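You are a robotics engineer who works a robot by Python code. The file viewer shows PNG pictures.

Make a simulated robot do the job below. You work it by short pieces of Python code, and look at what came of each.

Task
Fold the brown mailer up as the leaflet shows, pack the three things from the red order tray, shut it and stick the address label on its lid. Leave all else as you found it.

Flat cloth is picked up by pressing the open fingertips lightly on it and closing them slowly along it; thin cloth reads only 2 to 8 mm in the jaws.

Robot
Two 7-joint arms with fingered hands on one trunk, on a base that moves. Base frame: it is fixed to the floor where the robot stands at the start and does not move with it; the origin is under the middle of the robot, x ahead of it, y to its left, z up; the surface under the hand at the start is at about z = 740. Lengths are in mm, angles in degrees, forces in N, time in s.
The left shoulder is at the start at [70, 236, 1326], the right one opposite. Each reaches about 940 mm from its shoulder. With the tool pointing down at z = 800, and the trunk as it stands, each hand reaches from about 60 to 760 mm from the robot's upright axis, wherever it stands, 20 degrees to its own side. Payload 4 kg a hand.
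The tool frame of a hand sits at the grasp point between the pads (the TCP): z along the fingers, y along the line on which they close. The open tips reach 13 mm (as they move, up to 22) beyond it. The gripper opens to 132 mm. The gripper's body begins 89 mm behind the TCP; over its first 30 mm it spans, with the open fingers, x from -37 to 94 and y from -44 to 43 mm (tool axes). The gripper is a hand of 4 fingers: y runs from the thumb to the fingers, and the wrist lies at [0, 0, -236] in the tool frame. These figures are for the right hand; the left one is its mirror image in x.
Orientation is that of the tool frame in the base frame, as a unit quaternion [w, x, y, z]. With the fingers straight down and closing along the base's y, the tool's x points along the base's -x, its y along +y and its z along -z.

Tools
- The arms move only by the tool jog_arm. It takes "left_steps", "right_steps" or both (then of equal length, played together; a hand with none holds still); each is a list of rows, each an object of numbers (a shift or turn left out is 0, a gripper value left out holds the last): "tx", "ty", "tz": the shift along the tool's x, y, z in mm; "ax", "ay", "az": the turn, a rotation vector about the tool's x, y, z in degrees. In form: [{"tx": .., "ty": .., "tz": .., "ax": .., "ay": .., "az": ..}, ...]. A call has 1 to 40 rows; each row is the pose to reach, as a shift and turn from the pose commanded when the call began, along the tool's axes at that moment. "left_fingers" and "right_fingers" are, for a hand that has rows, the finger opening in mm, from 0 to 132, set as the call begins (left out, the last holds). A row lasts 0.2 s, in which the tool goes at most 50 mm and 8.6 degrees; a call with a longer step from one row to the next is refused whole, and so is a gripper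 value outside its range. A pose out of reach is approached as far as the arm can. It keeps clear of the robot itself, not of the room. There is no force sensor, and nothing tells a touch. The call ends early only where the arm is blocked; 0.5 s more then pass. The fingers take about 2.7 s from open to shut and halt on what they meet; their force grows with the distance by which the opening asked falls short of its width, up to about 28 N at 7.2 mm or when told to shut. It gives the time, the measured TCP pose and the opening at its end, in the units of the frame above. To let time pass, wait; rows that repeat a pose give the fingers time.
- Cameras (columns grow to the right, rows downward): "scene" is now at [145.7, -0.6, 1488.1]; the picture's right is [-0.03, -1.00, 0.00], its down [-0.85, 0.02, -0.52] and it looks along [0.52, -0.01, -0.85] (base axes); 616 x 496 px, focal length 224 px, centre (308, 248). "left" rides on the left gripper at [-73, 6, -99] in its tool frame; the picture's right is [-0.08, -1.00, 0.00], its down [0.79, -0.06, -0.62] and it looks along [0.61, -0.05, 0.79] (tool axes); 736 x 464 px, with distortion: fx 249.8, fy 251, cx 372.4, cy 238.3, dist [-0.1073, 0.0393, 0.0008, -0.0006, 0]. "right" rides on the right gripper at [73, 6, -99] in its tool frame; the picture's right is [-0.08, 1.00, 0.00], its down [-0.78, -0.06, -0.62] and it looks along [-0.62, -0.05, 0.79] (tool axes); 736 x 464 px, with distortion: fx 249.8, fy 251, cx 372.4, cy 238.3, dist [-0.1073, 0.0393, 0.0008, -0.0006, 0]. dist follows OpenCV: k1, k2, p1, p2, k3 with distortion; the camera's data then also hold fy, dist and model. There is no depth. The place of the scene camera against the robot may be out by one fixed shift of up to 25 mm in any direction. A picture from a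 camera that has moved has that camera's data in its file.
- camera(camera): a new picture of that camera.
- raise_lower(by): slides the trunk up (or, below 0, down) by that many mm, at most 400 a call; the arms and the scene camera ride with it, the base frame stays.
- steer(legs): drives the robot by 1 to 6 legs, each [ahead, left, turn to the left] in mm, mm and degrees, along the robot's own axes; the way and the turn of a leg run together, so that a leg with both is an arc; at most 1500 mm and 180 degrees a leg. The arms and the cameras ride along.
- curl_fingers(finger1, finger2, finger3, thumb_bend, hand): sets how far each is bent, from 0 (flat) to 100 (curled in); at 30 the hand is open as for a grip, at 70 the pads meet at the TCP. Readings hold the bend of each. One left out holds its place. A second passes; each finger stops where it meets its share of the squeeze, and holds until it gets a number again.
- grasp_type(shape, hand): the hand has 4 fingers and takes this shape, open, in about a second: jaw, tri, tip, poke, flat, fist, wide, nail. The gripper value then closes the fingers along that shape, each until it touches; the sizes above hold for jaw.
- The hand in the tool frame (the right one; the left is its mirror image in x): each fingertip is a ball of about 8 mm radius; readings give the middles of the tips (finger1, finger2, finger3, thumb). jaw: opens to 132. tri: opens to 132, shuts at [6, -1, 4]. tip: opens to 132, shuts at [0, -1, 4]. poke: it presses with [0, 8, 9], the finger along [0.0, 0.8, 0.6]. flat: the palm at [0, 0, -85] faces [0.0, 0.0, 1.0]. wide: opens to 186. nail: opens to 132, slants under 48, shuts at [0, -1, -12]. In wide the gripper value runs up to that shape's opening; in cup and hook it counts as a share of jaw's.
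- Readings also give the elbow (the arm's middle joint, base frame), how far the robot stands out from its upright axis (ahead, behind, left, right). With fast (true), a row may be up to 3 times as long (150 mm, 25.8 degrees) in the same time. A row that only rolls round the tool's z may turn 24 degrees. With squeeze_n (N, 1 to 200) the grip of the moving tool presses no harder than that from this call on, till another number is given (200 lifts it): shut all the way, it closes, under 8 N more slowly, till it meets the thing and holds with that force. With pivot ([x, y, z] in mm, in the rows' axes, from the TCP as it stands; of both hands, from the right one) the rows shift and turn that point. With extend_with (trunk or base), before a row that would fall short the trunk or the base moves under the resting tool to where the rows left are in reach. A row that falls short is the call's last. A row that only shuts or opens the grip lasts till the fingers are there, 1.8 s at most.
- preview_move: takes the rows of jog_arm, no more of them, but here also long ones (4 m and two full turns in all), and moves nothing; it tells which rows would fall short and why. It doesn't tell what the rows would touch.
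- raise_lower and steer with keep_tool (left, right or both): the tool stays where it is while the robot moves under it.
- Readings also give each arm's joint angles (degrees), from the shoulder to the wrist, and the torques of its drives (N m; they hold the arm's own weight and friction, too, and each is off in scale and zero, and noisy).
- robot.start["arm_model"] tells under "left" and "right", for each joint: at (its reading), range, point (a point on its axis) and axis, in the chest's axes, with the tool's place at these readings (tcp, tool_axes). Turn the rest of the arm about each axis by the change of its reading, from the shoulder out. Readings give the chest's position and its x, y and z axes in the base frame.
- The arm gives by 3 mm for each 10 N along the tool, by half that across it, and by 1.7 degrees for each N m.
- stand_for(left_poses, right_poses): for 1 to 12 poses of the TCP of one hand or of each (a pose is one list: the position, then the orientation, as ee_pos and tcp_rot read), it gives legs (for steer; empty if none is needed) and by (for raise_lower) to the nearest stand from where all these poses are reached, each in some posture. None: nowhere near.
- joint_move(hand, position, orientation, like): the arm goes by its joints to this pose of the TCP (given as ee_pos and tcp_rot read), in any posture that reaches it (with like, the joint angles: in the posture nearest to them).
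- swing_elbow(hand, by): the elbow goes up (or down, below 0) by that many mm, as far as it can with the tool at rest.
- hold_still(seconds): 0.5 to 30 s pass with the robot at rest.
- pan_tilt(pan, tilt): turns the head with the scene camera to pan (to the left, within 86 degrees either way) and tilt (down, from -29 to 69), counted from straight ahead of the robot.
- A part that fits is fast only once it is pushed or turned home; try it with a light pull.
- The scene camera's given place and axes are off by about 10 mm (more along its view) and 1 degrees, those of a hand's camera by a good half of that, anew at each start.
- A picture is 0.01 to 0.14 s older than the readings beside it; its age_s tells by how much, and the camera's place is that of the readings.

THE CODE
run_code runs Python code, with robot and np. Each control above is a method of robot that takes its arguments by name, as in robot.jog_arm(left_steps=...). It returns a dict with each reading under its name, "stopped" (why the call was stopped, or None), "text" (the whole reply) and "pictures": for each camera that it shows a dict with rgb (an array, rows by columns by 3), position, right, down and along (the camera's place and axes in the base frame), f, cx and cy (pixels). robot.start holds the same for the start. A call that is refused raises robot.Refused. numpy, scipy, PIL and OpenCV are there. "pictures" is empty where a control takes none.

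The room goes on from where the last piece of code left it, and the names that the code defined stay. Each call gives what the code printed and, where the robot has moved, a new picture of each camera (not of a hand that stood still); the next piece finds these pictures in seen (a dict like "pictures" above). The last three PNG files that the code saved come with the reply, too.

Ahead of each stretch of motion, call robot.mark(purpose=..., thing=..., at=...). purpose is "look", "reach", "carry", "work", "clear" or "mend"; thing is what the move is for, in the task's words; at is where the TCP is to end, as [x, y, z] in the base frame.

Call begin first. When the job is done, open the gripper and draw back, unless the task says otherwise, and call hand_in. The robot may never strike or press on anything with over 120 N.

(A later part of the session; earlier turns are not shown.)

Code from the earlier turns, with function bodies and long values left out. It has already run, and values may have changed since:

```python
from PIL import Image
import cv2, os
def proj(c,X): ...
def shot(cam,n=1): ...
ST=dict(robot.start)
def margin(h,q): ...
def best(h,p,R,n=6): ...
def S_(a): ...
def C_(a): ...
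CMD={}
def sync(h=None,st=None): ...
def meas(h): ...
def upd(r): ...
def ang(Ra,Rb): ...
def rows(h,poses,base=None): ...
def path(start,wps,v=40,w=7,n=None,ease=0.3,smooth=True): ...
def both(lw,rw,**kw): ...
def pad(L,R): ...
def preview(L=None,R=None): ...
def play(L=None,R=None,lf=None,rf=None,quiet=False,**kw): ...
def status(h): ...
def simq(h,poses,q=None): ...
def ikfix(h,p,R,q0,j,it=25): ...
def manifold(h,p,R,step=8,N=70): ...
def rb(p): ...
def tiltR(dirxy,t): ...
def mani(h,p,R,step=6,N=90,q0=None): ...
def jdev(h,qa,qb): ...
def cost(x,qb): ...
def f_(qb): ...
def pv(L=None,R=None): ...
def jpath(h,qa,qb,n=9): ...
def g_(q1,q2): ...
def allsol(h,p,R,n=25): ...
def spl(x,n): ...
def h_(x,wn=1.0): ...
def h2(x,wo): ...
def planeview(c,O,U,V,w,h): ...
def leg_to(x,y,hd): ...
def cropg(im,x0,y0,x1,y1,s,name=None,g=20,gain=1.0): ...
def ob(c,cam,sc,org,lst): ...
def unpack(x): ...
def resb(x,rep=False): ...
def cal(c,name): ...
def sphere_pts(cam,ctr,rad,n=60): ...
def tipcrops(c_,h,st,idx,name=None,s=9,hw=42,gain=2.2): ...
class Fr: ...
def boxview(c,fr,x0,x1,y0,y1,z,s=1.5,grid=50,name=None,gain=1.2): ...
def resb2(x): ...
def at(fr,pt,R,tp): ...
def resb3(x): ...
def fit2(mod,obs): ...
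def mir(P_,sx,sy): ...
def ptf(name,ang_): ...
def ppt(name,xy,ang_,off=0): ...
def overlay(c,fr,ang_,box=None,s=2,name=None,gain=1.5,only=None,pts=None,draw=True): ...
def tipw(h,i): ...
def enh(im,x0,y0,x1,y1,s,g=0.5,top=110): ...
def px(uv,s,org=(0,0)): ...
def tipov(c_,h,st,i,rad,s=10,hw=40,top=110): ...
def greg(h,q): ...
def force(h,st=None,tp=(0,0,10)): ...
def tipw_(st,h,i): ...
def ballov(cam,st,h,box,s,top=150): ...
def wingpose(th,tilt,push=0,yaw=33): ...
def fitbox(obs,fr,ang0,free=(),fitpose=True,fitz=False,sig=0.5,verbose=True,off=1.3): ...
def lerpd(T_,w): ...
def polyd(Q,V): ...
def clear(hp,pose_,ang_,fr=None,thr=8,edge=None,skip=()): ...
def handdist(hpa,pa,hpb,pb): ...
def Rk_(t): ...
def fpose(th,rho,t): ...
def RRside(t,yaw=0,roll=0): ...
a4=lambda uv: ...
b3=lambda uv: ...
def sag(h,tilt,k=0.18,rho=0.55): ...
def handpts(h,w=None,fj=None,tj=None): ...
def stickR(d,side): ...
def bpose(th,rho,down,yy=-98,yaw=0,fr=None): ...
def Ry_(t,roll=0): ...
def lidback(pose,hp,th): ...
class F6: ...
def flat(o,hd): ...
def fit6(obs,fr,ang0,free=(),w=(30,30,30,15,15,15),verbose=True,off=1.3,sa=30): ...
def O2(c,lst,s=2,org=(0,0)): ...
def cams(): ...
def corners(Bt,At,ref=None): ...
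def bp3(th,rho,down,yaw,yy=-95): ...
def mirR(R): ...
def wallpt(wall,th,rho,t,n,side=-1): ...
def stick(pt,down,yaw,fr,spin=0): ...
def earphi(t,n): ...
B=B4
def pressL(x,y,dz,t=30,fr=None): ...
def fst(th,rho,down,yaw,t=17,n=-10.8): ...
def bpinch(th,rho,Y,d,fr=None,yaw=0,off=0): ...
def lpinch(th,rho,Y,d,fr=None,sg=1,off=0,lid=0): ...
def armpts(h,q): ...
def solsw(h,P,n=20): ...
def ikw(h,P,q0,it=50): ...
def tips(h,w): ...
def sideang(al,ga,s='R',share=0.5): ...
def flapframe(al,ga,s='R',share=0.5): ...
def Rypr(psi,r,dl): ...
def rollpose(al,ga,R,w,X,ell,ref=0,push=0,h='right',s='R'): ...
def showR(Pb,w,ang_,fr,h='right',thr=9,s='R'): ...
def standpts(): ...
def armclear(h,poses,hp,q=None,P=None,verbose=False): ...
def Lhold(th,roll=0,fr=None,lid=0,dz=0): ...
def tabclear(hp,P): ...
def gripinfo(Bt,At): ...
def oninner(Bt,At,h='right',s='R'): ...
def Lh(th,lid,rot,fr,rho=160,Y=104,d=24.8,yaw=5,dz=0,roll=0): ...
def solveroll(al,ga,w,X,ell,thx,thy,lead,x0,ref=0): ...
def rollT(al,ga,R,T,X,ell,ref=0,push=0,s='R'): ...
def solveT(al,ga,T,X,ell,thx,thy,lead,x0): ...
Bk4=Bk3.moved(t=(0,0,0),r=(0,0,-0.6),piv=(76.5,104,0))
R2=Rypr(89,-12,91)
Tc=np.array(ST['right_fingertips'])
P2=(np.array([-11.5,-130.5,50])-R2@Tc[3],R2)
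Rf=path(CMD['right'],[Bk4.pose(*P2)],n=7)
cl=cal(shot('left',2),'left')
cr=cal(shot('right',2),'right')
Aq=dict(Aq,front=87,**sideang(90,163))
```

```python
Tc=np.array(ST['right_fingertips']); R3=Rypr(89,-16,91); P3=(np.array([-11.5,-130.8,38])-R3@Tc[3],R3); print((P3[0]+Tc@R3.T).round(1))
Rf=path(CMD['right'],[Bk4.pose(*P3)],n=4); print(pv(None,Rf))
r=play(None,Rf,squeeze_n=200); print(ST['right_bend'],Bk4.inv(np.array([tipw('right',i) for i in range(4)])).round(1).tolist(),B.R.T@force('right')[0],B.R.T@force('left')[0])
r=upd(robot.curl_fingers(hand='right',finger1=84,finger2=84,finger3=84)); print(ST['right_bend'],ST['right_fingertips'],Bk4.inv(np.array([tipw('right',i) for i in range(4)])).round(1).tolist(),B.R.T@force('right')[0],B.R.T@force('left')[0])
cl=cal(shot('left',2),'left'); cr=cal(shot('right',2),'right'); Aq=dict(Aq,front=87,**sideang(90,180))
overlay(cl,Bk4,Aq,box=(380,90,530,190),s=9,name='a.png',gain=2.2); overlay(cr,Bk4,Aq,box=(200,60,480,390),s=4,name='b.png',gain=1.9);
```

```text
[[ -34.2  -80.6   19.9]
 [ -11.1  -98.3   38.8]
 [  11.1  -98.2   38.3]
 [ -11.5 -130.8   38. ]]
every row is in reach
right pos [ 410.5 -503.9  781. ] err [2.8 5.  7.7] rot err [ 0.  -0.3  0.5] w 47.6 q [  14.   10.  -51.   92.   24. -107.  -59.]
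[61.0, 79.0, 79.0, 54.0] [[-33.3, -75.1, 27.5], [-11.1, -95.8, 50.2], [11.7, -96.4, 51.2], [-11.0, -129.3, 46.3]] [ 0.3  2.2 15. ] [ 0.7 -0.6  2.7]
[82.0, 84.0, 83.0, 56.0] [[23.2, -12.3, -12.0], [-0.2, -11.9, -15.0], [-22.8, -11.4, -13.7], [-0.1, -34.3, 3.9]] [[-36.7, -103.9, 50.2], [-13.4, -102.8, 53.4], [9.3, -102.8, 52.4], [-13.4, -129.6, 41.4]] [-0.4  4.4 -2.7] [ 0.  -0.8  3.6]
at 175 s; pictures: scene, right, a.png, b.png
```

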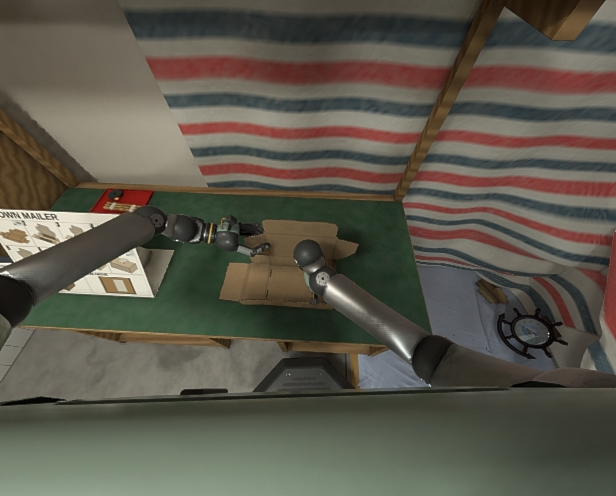

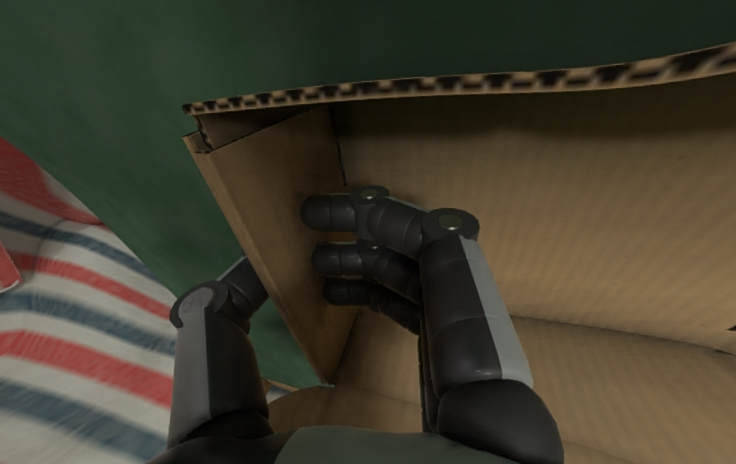

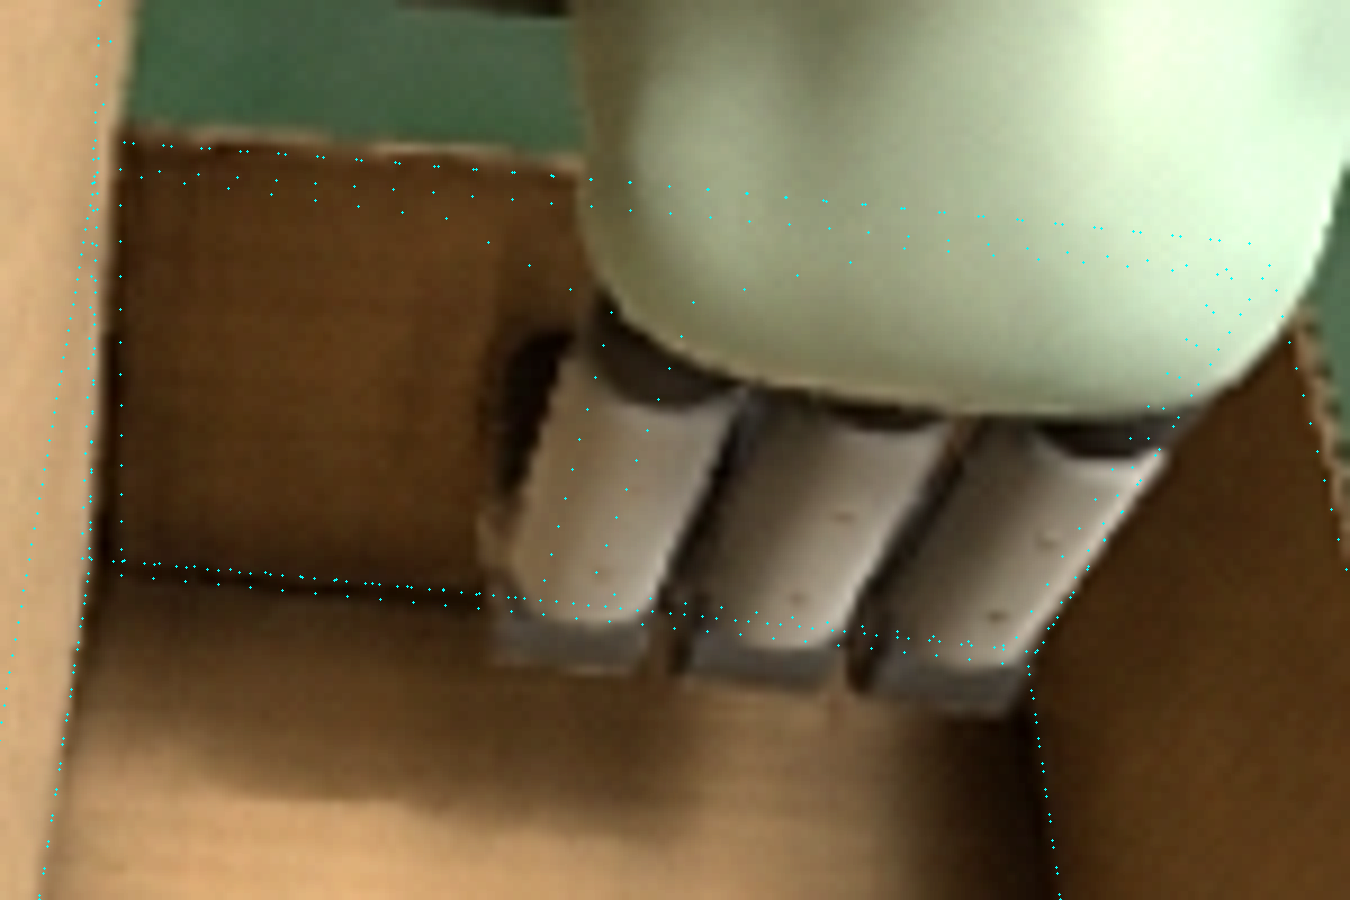

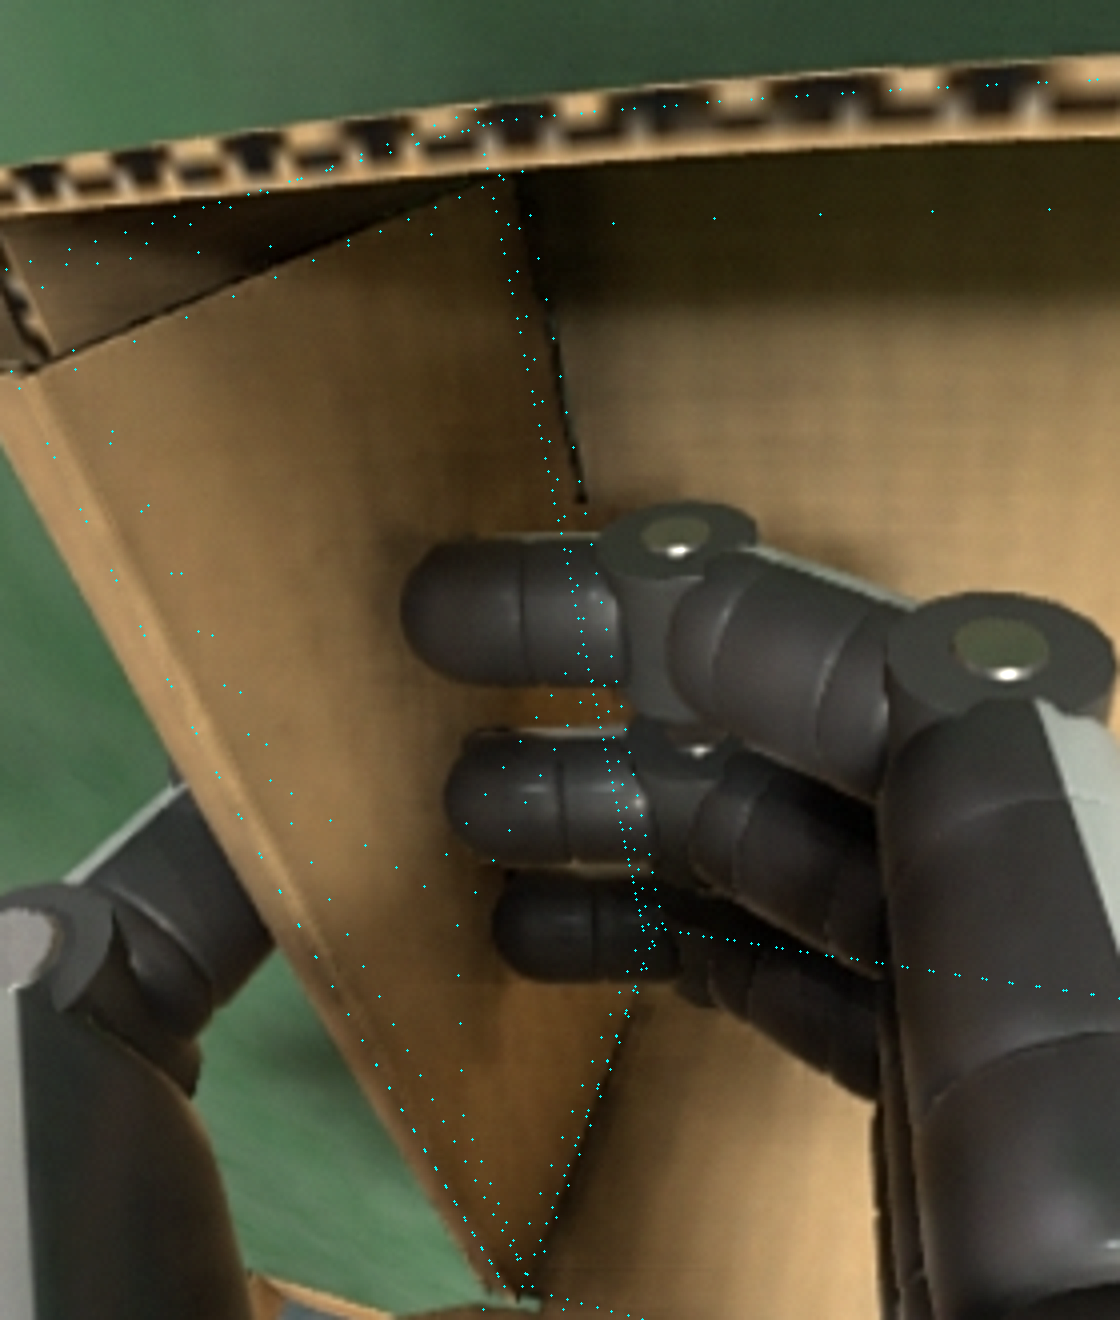

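```python
c8=shot('right',6); im=c8['rgb']
a=cv2.resize(im[85:215,305:375],None,fx=8,fy=8,interpolation=cv2.INTER_CUBIC); a=np.clip(255*(a/255.*2.6)**0.8,0,255).astype(np.uint8)
b=cv2.resize(im[90:180,170:240],None,fx=8,fy=8,interpolation=cv2.INTER_CUBIC); b=np.clip(255*(b/255.*1.8)**0.8,0,255).astype(np.uint8)
b=np.vstack([b,np.zeros((a.shape[0]-b.shape[0],b.shape[1],3),np.uint8)])
crr=cal(c8,'right')
for W in ([-56.6,-110.3,2.6],[-24.7,-110.3,2.6],[-56.6,-113.7,2.6],[-24.7,-113.7,2.6]):
    q=(proj(crr,Bk4.p(W))-[305,85])*8; cv2.circle(a,(int(q[0]),int(q[1])),3,(0,255,255),-1)
Image.fromarray(np.hstack([a,b])).save('a.png')
```

```text
at 175 s; pictures: a.png
```

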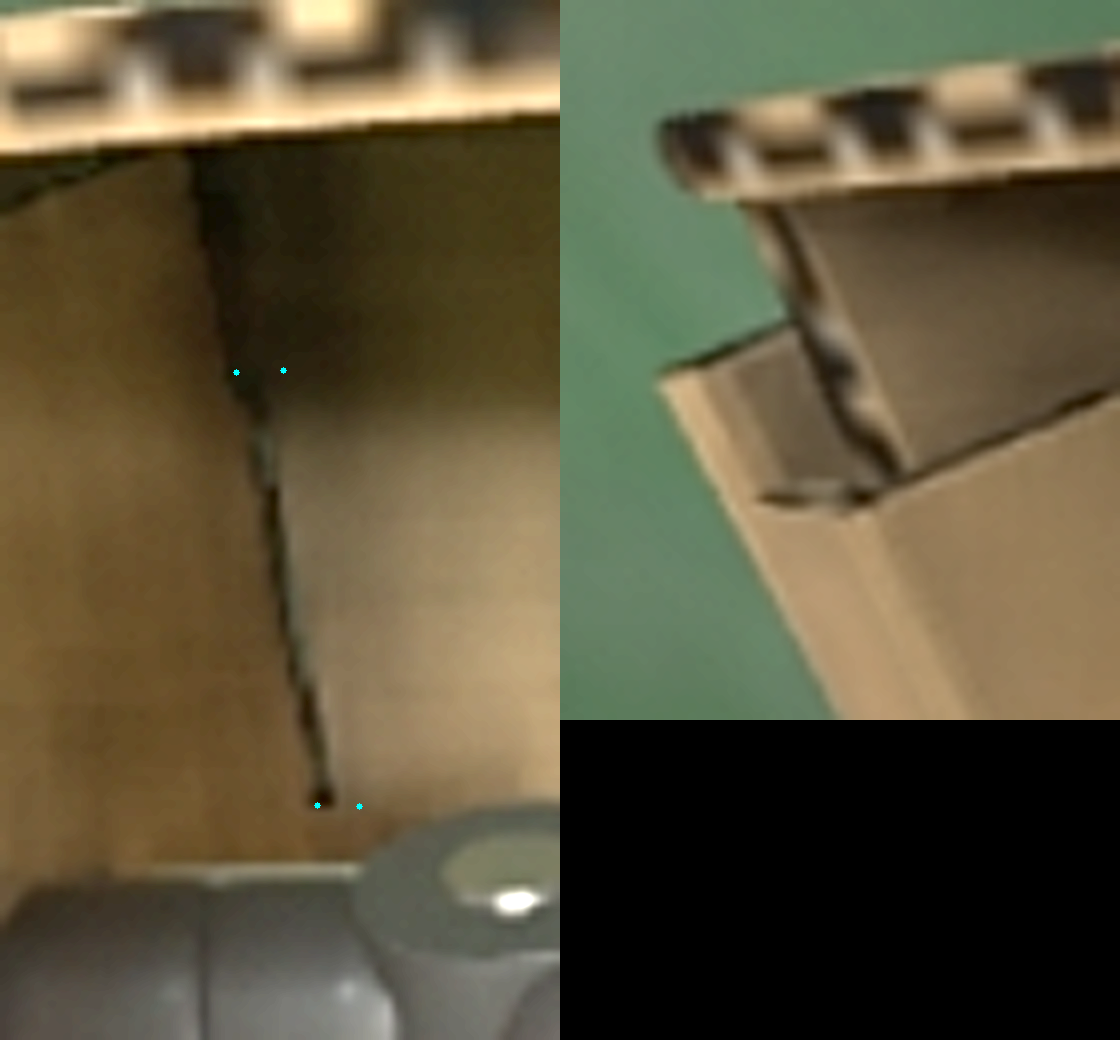

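```python
r=upd(robot.curl_fingers(hand='right',finger1=72,finger2=72,finger3=72)); print(ST['right_bend'],ST['right_fingertips'],Bk4.inv(np.array([tipw('right',i) for i in range(4)])).round(1).tolist(),B.R.T@force('right')[0],B.R.T@force('left')[0])
cl=cal(shot('left',2),'left'); cr=cal(shot('right',2),'right')
overlay(cl,Bk4,Aq,box=(380,90,530,190),s=9,name='a.png',gain=2.2); overlay(cr,Bk4,Aq,box=(160,60,480,390),s=4,name='b.png',gain=1.9);
```

```text
[72.0, 72.0, 72.0, 56.0] [[22.5, 3.6, 2.3], [0.1, 4.9, 2.8], [-22.3, 3.5, 2.7], [0.2, -31.9, 3.4]] [[-35.0, -97.5, 30.3], [-12.6, -96.7, 29.9], [9.8, -98.3, 30.7], [-13.3, -132.2, 39.4]] [-0.5  1.  -2.2] [0.6 1.5 2.3]
at 177 s; pictures: scene, right, a.png, b.png
```

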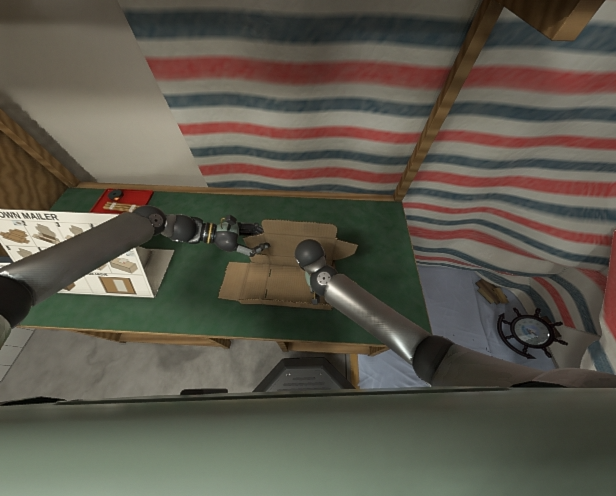

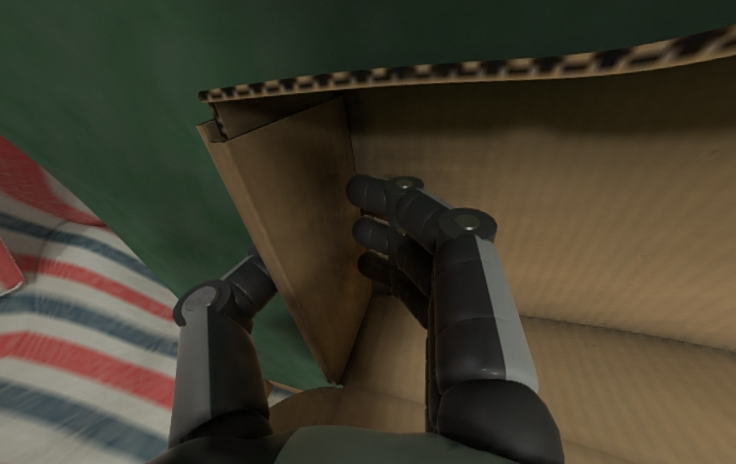

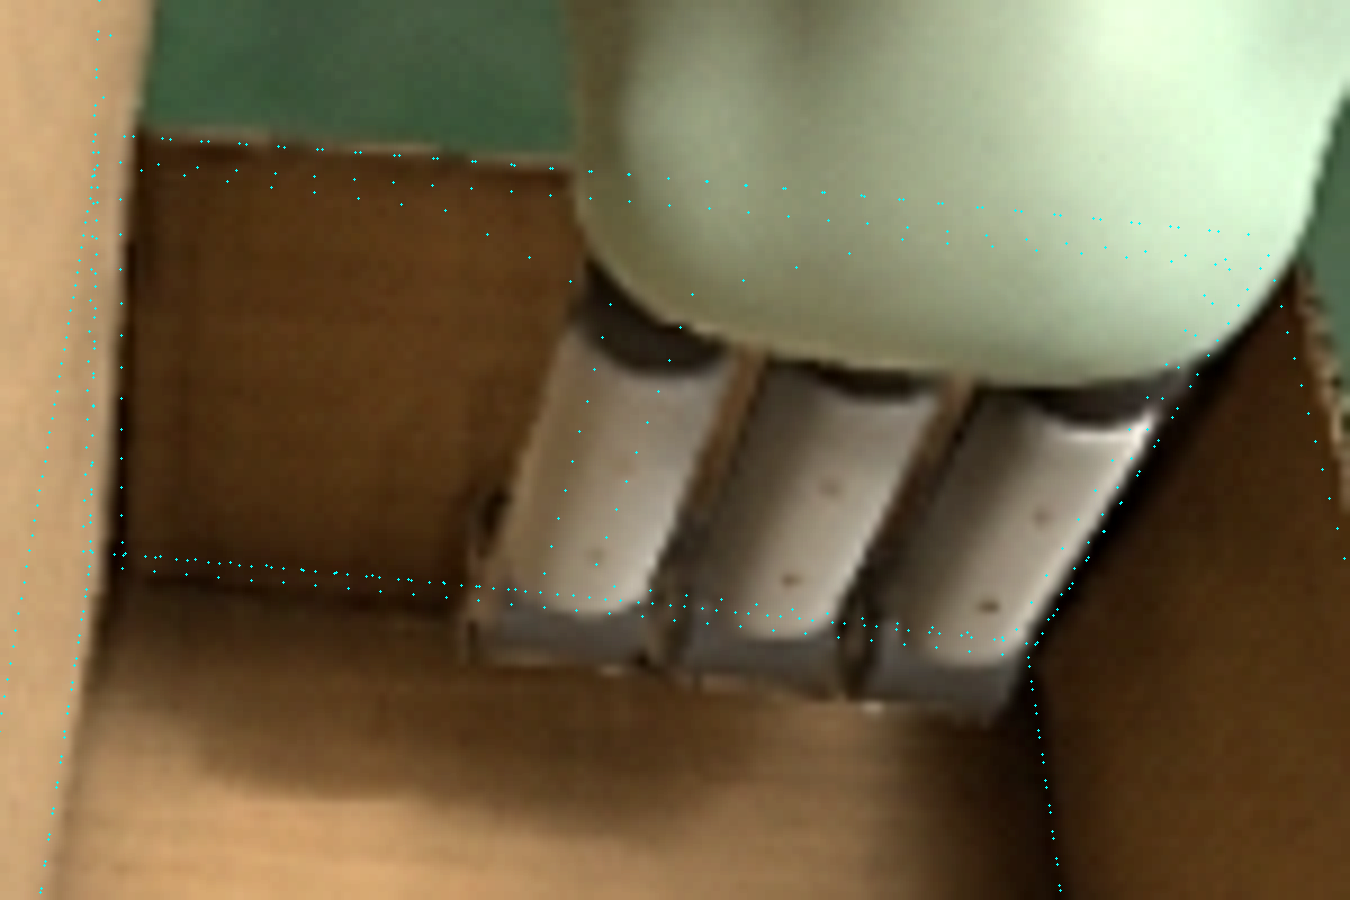

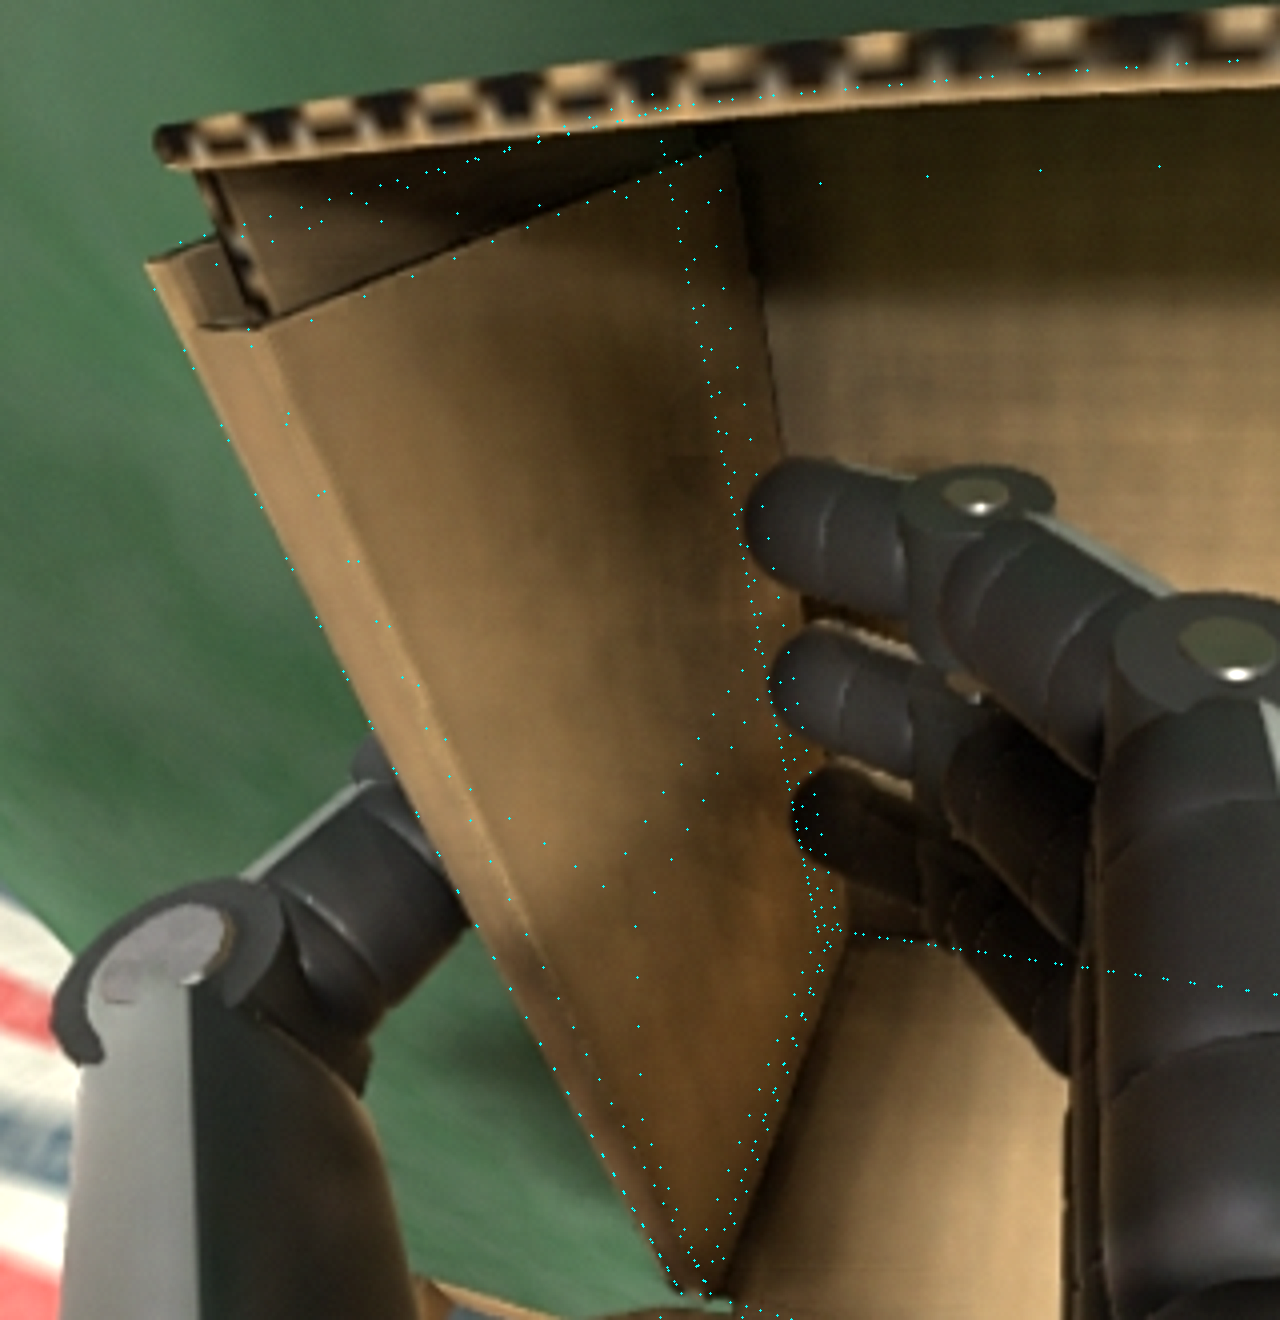

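```python
r=upd(robot.curl_fingers(hand='right',finger1=62,finger2=62,finger3=62,thumb_bend=51)); print(ST['right_bend'],Bk4.inv(np.array([tipw('right',i) for i in range(4)])).round(1).tolist(),B.R.T@force('right')[0],B.R.T@force('left')[0])
cl=cal(shot('left',2),'left'); cr=cal(shot('right',3),'right')
overlay(cl,Bk4,Aq,box=(380,90,530,190),s=9,name='a.png',gain=2.2); overlay(cr,Bk4,Aq,box=(160,60,480,390),s=4,name='b.png',gain=1.9);
```

```text
[63.0, 62.0, 62.0, 51.0] [[-35.5, -82.3, 23.4], [-12.4, -82.8, 22.6], [11.0, -82.0, 23.8], [-13.4, -141.3, 41.6]] [-1.1  2.2 -2.9] [0.6 1.9 2.6]
at 178 s; pictures: scene, right, a.png, b.png
```

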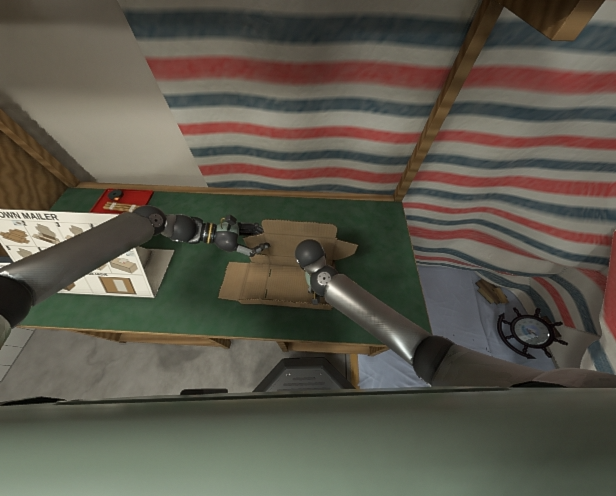

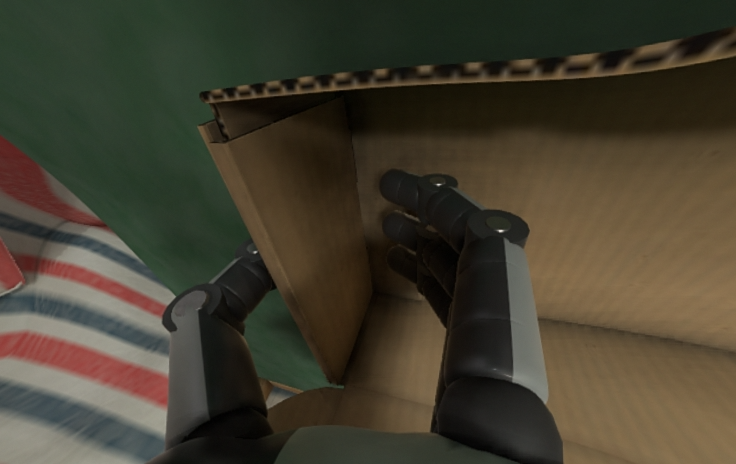

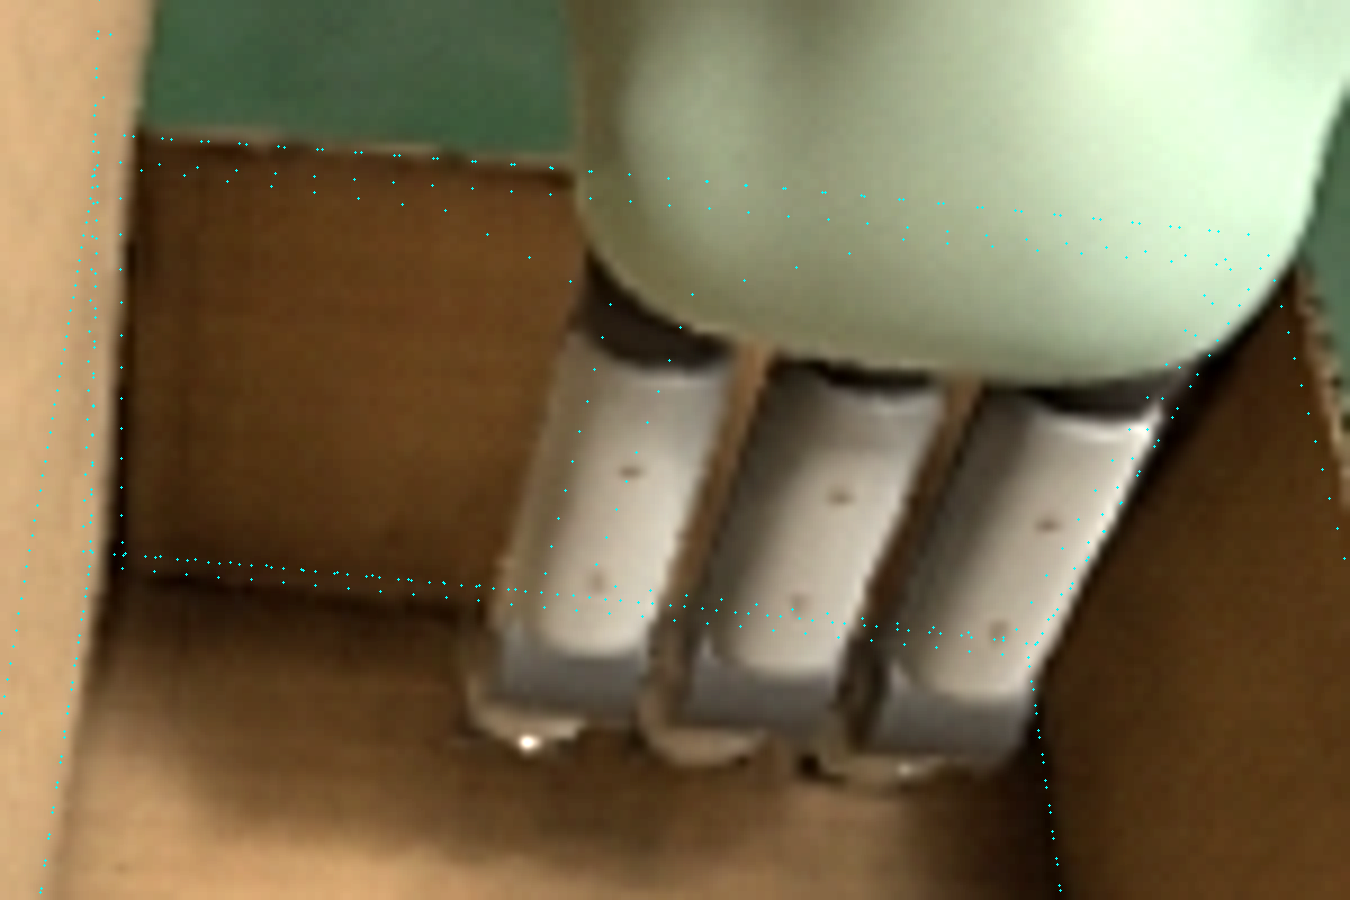

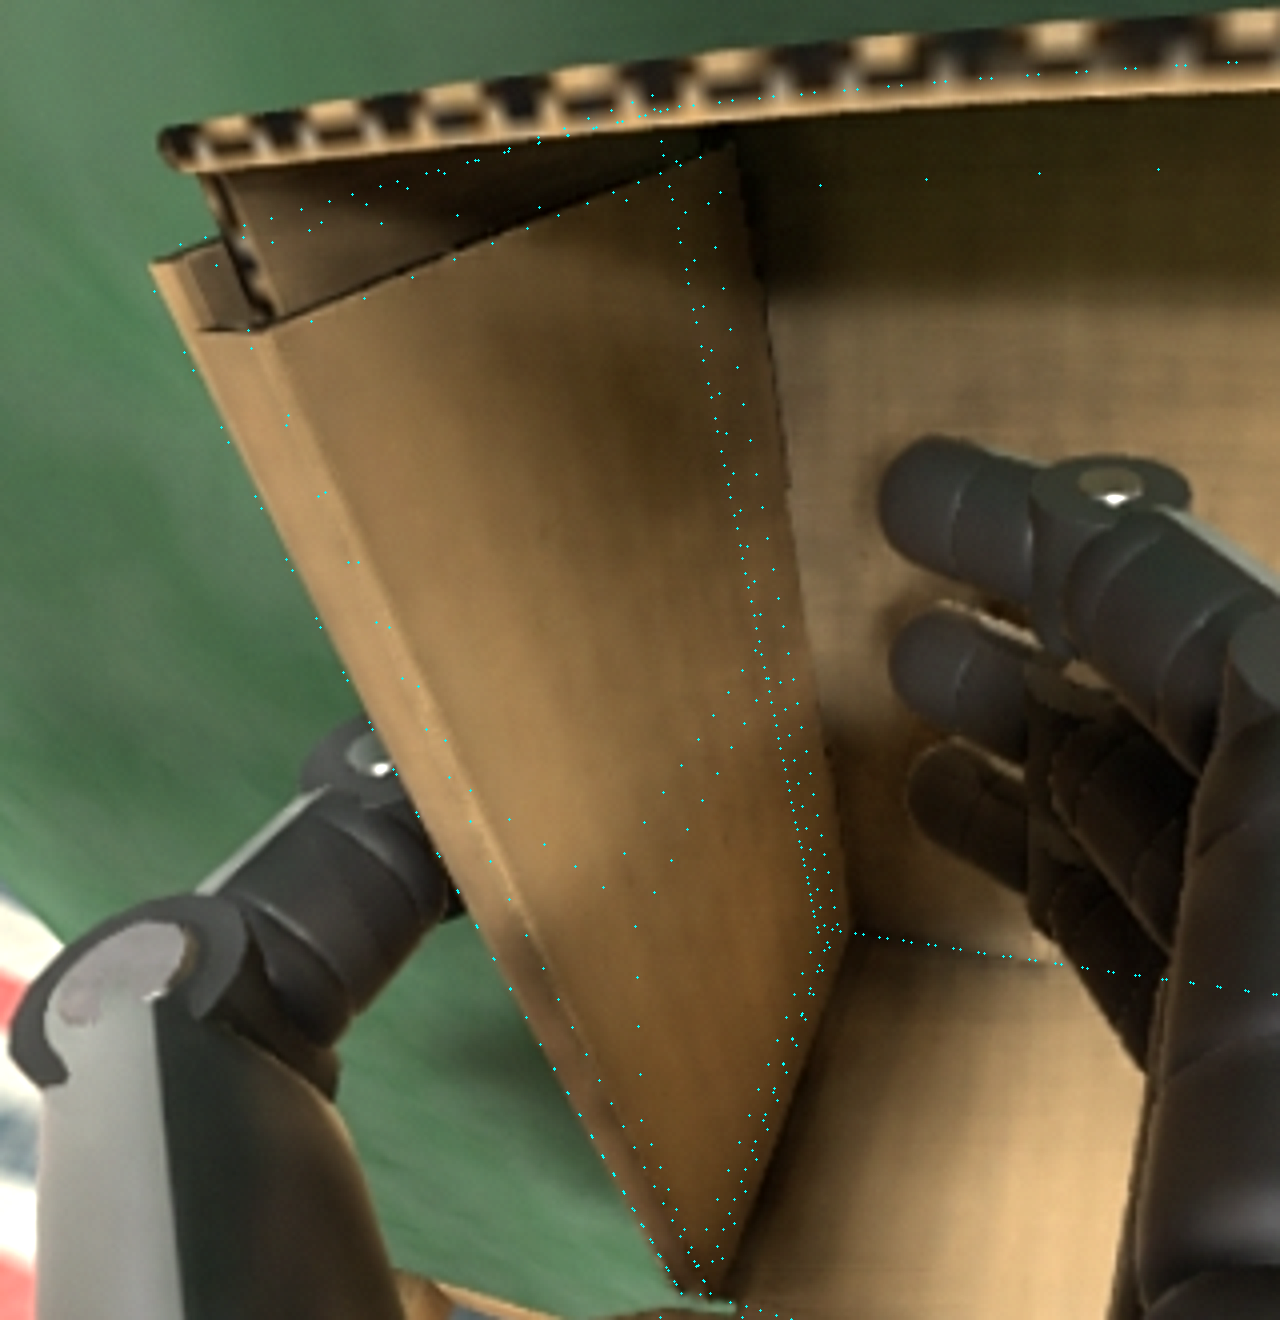

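```python
cs=cal(seen['scene'],'scene')
overlay(cl,Bk4,Aq,name='a.png'); overlay(cs,Bk4,Aq,box=(200,200,380,320),s=7,name='c.png');
```

```text
at 178 s; pictures: a.png, c.png
```

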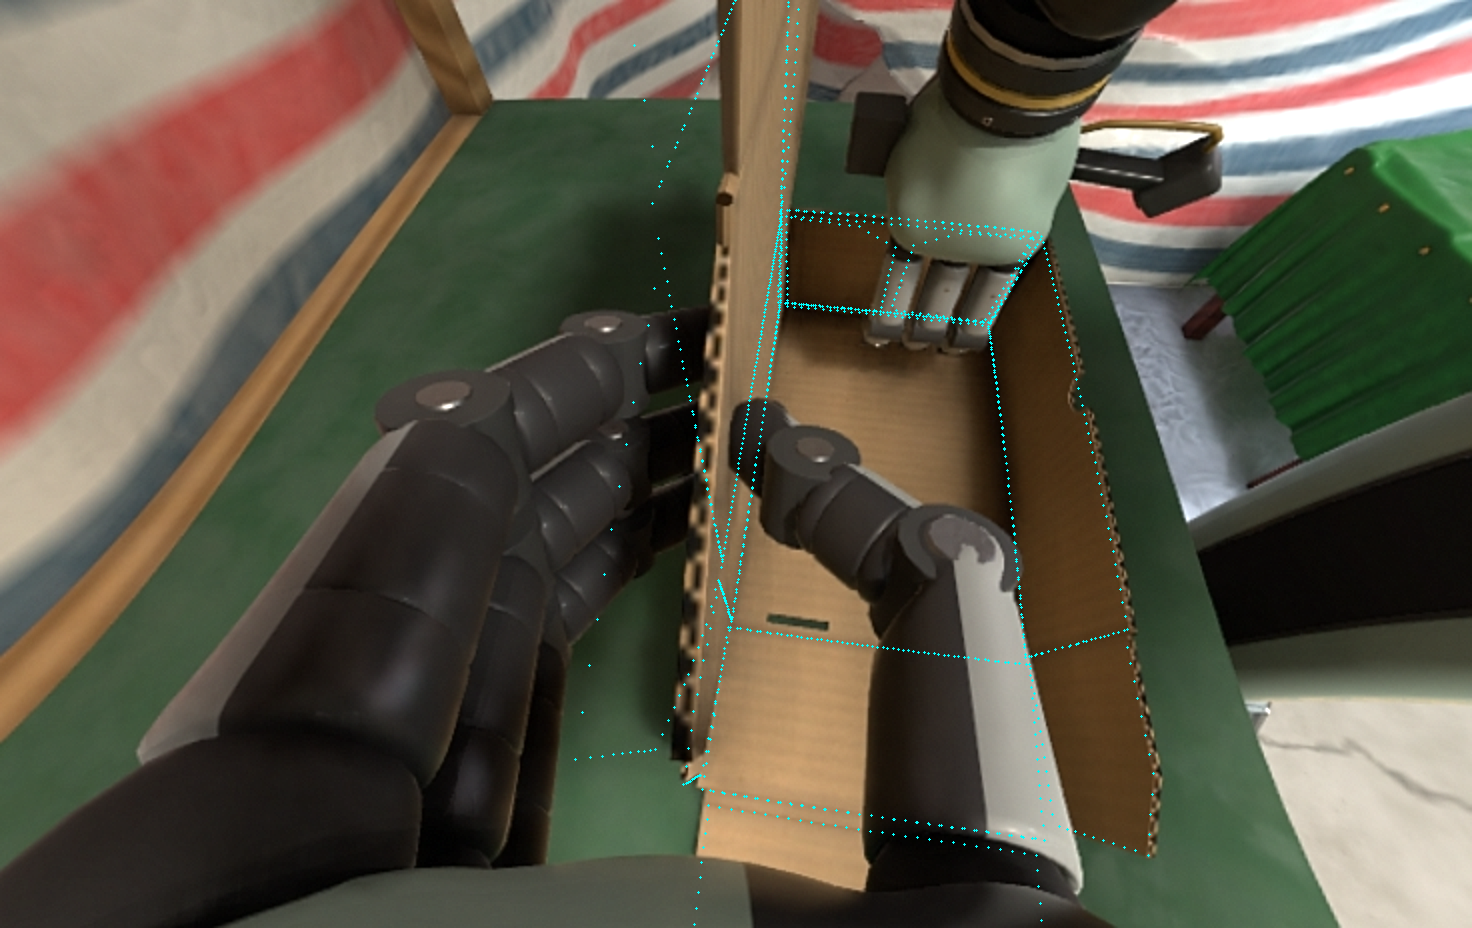

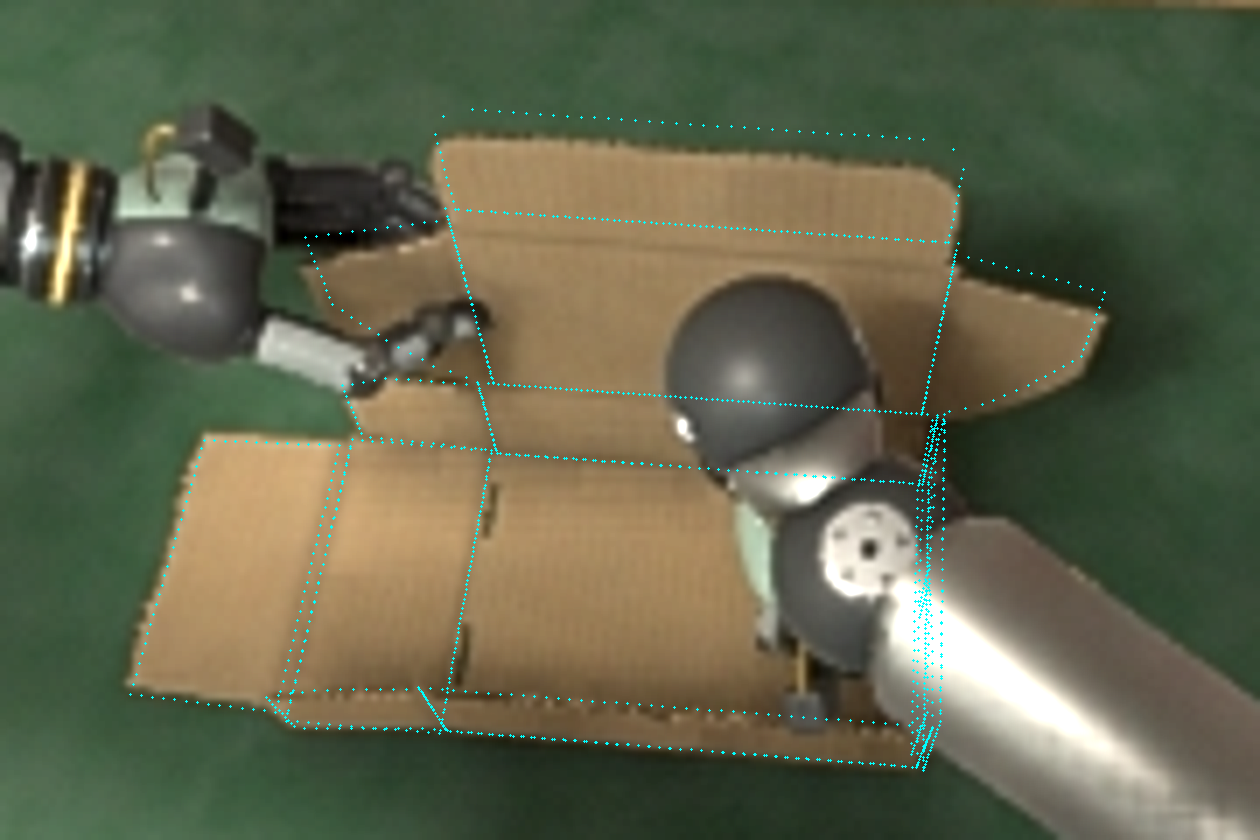

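```python
cs=cal(shot('scene',2),'scene'); cl=cal(shot('left',2),'left'); cr=cal(shot('right',2),'right')
overlay(cs,Bk4,Aq,s=2,name='s.png',gain=1.2); overlay(cl,Bk4,Aq,s=2,name='l.png',gain=1.2); overlay(cr,Bk4,Aq,s=2,name='r.png',gain=1.2)
print(ST)
```

```text
{'stopped': None, 'text': 'clock: 177.8\nleft_ee_pos: [555.4, -339.9, 904.5]\nleft_tcp_rot: [0.37, 0.676, 0.5, -0.396]\nleft_gripper_width: 0.0\nleft_shape: jaw\nleft_bend: [71.0, 71.0, 71.0, 70.0]\nleft_fingertips: [[-23.2, 5.9, 4.5], [0.2, 6.3, 4.2], [22.3, 5.9, 3.5], [-0.2, -9.1, 2.8]]\nleft_joint angles: [43.0, 48.5, -66.5, 81.4, -42.6, 33.7, 110.5]\nleft_joint torques: [13.31, 6.36, 6.12, 3.31, -0.29, 0.17, -0.01]\nleft_elbow: [371.5, 82.8, 1165.0]\nright_ee_pos: [406.4, -509.4, 774.5]\nright_tcp_rot: [-0.016, 0.174, 0.975, -0.14]\nright_gripper_width: 50.2\nright_shape: fingers\nright_bend: [63.0, 62.0, 62.0, 51.0]\nright_fingertips: [[23.2, 20.2, 4.7], [0.1, 20.3, 5.9], [-23.3, 21.1, 4.8], [0.1, -41.2, 3.9]]\nright_joint angles: [13.6, 9.9, -51.0, 91.5, 23.6, -106.5, -59.1]\nright_joint torques: [10.88, -2.28, 4.26, 7.48, 0.07, -0.19, 0.19]\nright_elbow: [119.4, -626.8, 1005.4]\ntrunk travel left (down, up): [-820.0, 120.0]\nrobot x, y, heading: [14.9, -321.8, -13.5]\nstands out: [578.0, 288.0, 557.0, 346.0]\nchest position: [20.9, -320.9, 1339.3]\nchest axes: [[0.9716, -0.2365, -0.0026], [0.2365, 0.9716, -0.0013], [0.0029, 0.0006, 1.0]]\nhead pan, tilt: [-1.5, 58.2]', 'clock': 177.8, 'left_ee_pos': [555.4, -339.9, 904.5], 'left_tcp_rot': [0.37, 0.676, 0.5, -0.396], 'left_gripper_width': 0.0, 'left_shape': 'jaw', 'left_bend': [71.0, 71.0, 71.0, 70.0], 'left_fingertips': [[-23.2, 5.9, 4.5], [0.2, 6.3, 4.2], [22.3, 5.9, 3.5], [-0.2, -9.1, 2.8]], 'left_joint angles': [43.0, 48.5, -66.5, 81.4, -42.6, 33.7,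 110.5], 'left_joint torques': [13.31, 6.36, 6.12, 3.31, -0.29, 0.17, -0.01], 'left_elbow': [371.5, 82.8, 1165.0], 'right_ee_pos': [406.4, -509.4, 774.5], 'right_tcp_rot': [-0.016, 0.174, 0.975, -0.14], 'right_gripper_width': 50.2, 'right_shape': 'fingers', 'right_bend': [63.0, 62.0, 62.0, 51.0], 'right_fingertips': [[23.2, 20.2, 4.7], [0.1, 20.3, 5.9], [-23.3, 21.1, 4.8], [0.1, -41.2, 3.9]], 'right_joint angles': [13.6, 9.9, -51.0, 91.5, 23.6, -106.5, -59.1], 'right_joint torques': [10.88, -2.28, 4.26, 7.48, 0.07, -0.19, 0.19], 'right_elbow': [119.4, -626.8, 1005.4], 'trunk travel left (down, up)': [-820.0, 120.0], 'robot x, y, heading': [14.9, -321.8, -13.5], 'stands out': [578.0, 288.0, 557.0, 346.0], 'chest position': [20.9, -320.9, 1339.3], 'chest axes': [[0.9716, -0.2365, -0.0026], [0.2365, 0.9716, -0.0013], [0.0029, 0.0006, 1.0]], 'head pan, tilt': [-1.5, 58.2], 'pictures': {'scene': {'position': array([ 145.7,   -0.6, 1488.1]), 'right': array([-0., -1.,  0.]), 'down': array([-0.9,  0. , -0.5]), 'along': array([ 0.5, -0. , -0.9]), 'f': 224.5, 'cx': 308.0, 'cy': 248.0, 'age_s': 0.111, 'rgb': array([[[107,  83,  52],
        [106,  80,  50],
        [103,  77,  47],
        ...,
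        [ 78,  73,  63],
        [ 78,  73,  62],
        [ 77,  73,  61]],

       [[107,  82,  50],
        [105,  79,  48],
        [102,  76,  46],
        ...,
        [ 77,  73,  62],
        [ 79,  74,  62],
        [ 78,  74,  61]],

       [[109,  83,  51],
        [105,  79,  48],
        [102,  76,  46],
        ...,
        [ 77,  72,  62],
        [ 77,  73,  62],
        [ 76,  71,  59]],

       ...,

       [[196, 214, 189],
        [197, 215, 190],
        [197, 215, 190],
        ...,
        [ 80,  89,  75],
        [ 79,  88,  75],
        [ 79,  87,  74]],

       [[198, 216, 191],
        [198, 216, 191],
        [198, 215, 191],
        ...,
        [ 80,  89,  75],
        [ 79,  88,  75],
        [ 80,  88,  75]],

       [[199, 217, 191],
        [198, 217, 192],
        [198, 217, 192],
        ...,
        [ 82,  91,  78],
        [ 81,  89,  77],
        [ 80,  88,  76]]], shape=(496, 616, 3), dtype=uint8)}, 'right': {'position': array([ 495.6, -153.6, 1089.8]), 'right': array([ 0.1,  1. , -0. ]), 'down': array([ 0.8, -0.1,  0.6]), 'along': array([ 0.6, -0. , -0.8]), 'f': 249.8, 'cx': 372.4, 'cy': 238.3, 'fy': 251.0, 'dist': array([-0.1,  0. ,  0. , -0. ,  0. ]), 'model': 'radial', 'age_s': 0.112, 'rgb': array([[[139, 114,  82],
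        [138, 112,  80],
        [137, 111,  78],
        ...,
        [ 52,  71,  53],
        [ 53,  72,  52],
        [ 51,  71,  51]],

       [[139, 113,  81],
        [138, 113,  80],
        [140, 114,  81],
        ...,
        [ 52,  71,  52],
        [ 52,  71,  52],
        [ 52,  70,  52]],

       [[139, 113,  81],
        [139, 113,  81],
        [139, 114,  82],
        ...,
        [ 53,  71,  53],
        [ 52,  70,  53],
        [ 53,  70,  53]],

       ...,

       [[158,  75,  68],
        [157,  74,  67],
        [157,  74,  67],
        ...,
        [ 88,  69,  45],
        [ 66,  49,  28],
        [ 51,  36,  16]],

       [[158,  74,  67],
        [159,  76,  69],
        [157,  74,  68],
        ...,
        [106,  83,  56],
        [ 88,  68,  43],
        [ 67,  49,  26]],

       [[160,  75,  68],
        [160,  77,  70],
        [159,  77,  70],
        ...,
        [109,  85,  56],
        [105,  83,  55],
        [ 89,  68,  43]]], shape=(464, 736, 3), dtype=uint8)}, 'left': {'position': array([ 503.2,  644.5, 1010.5]), 'right': array([ 0.1, -1. ,  0. ]), 'down': array([-0.8, -0.1,  0.6]), 'along': array([-0.6, -0. , -0.8]), 'f': 249.8, 'cx': 372.4, 'cy': 238.3, 'fy': 251.0, 'dist': array([-0.1,  0. ,  0. , -0. ,  0. ]), 'model': 'radial', 'age_s': 0.11, 'rgb': array([[[136, 130, 120],
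        [137, 131, 122],
        [134, 128, 120],
        ...,
        [ 46,  62,  44],
        [ 46,  61,  44],
        [ 46,  61,  46]],

       [[135, 129, 118],
        [136, 131, 121],
        [136, 131, 121],
        ...,
        [ 47,  61,  44],
        [ 48,  62,  46],
        [ 46,  61,  44]],

       [[135, 129, 119],
        [135, 131, 120],
        [135, 130, 120],
        ...,
        [ 46,  61,  43],
        [ 46,  61,  44],
        [ 47,  63,  45]],

       ...,

       [[ 30,  27,  23],
        [ 29,  27,  22],
        [ 31,  28,  23],
        ...,
        [ 58,  60,  48],
        [ 57,  60,  48],
        [ 56,  58,  47]],

       [[ 32,  29,  24],
        [ 30,  27,  22],
        [ 29,  26,  22],
        ...,
        [ 58,  61,  49],
        [ 57,  60,  48],
        [ 56,  60,  47]],

       [[ 31,  28,  23],
        [ 32,  28,  24],
        [ 31,  28,  23],
        ...,
        [ 57,  59,  48],
        [ 57,  60,  48],
        [ 57,  60,  47]]], shape=(464, 736, 3), dtype=uint8)}}, 'arm_model': {'left': {'at': [102.22, 23.16, 124.69, 78.43, 52.93, 18.28, -104.24], 'range': [[-66.0, 170.0], [-23.0, 147.0], [-147.0, 147.0], [2.0, 144.0], [-84.0, 84.0], [-115.0, 115.0], [-172.0, 172.0]], 'point': [[64.7, 160.8, 0.7], [64.7, 234.0, 0.8], [158.3, 275.0, 21.5], [370.5, 394.3, 50.2], [396.7, 631.4, -100.0], [421.1, 637.5, -174.4], [421.5, 637.6, -229.4]], 'axis': [[0.0, -1.0, -0.0011], [-0.2156, -0.0011, 0.9765], [-0.8978, -0.3931, -0.1987], [-0.3959, 0.5224, 0.7552], [-0.9183, -0.2334, -0.3199], [-0.246, 0.9693, -0.0012], [-0.0066, -0.0004, 1.0]], 'slides': [False, False, False, False, False, False, False], 'tcp': [422.7, 637.6, -410.7], 'tool_axes': [[-1.0, 0.0, -0.0066], [0.0, 1.0, 0.0004], [0.0066, 0.0004, -1.0]]}, 'right': {'at': [93.85, 29.39, -99.92, 88.34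, -82.01, 3.43, 58.94], 'range': [[-66.0, 170.0], [-23.0, 147.0], [-147.0, 147.0], [2.0, 144.0], [-84.0, 84.0], [-115.0, 115.0], [-172.0, 172.0]], 'point': [[64.7, -163.8, 0.4], [64.7, -237.0, 0.3], [155.3, -288.2, 6.7], [382.1, -380.5, 17.3], [554.4, -160.3, -18.3], [559.0, -162.6, -96.7], [559.4, -162.6, -151.7]], 'axis': [[0.0, -1.0, -0.0011], [0.0711, 0.0011, -0.9975], [0.8691, -0.4908, 0.0614], [0.0143, 0.1489, 0.9887], [0.8545, -0.5154, 0.0653], [0.5163, 0.8564, 0.0042], [0.0068, 0.0008, -1.0]], 'slides': [False, False, False, False, False, False, False], 'tcp': [560.6, -162.5, -333.0], 'tool_axes': [[-1.0, 0.0004, -0.0068], [0.0004, 1.0, 0.0008], [0.0068, 0.0008, -1.0]]}}, "left joints allow a turn about the tool's z of": [320.0, -60.0], "right joints allow a turn about the tool's z of": [260.0, -170.0]}
at 178 s; pictures: s.png, l.png, r.png
```

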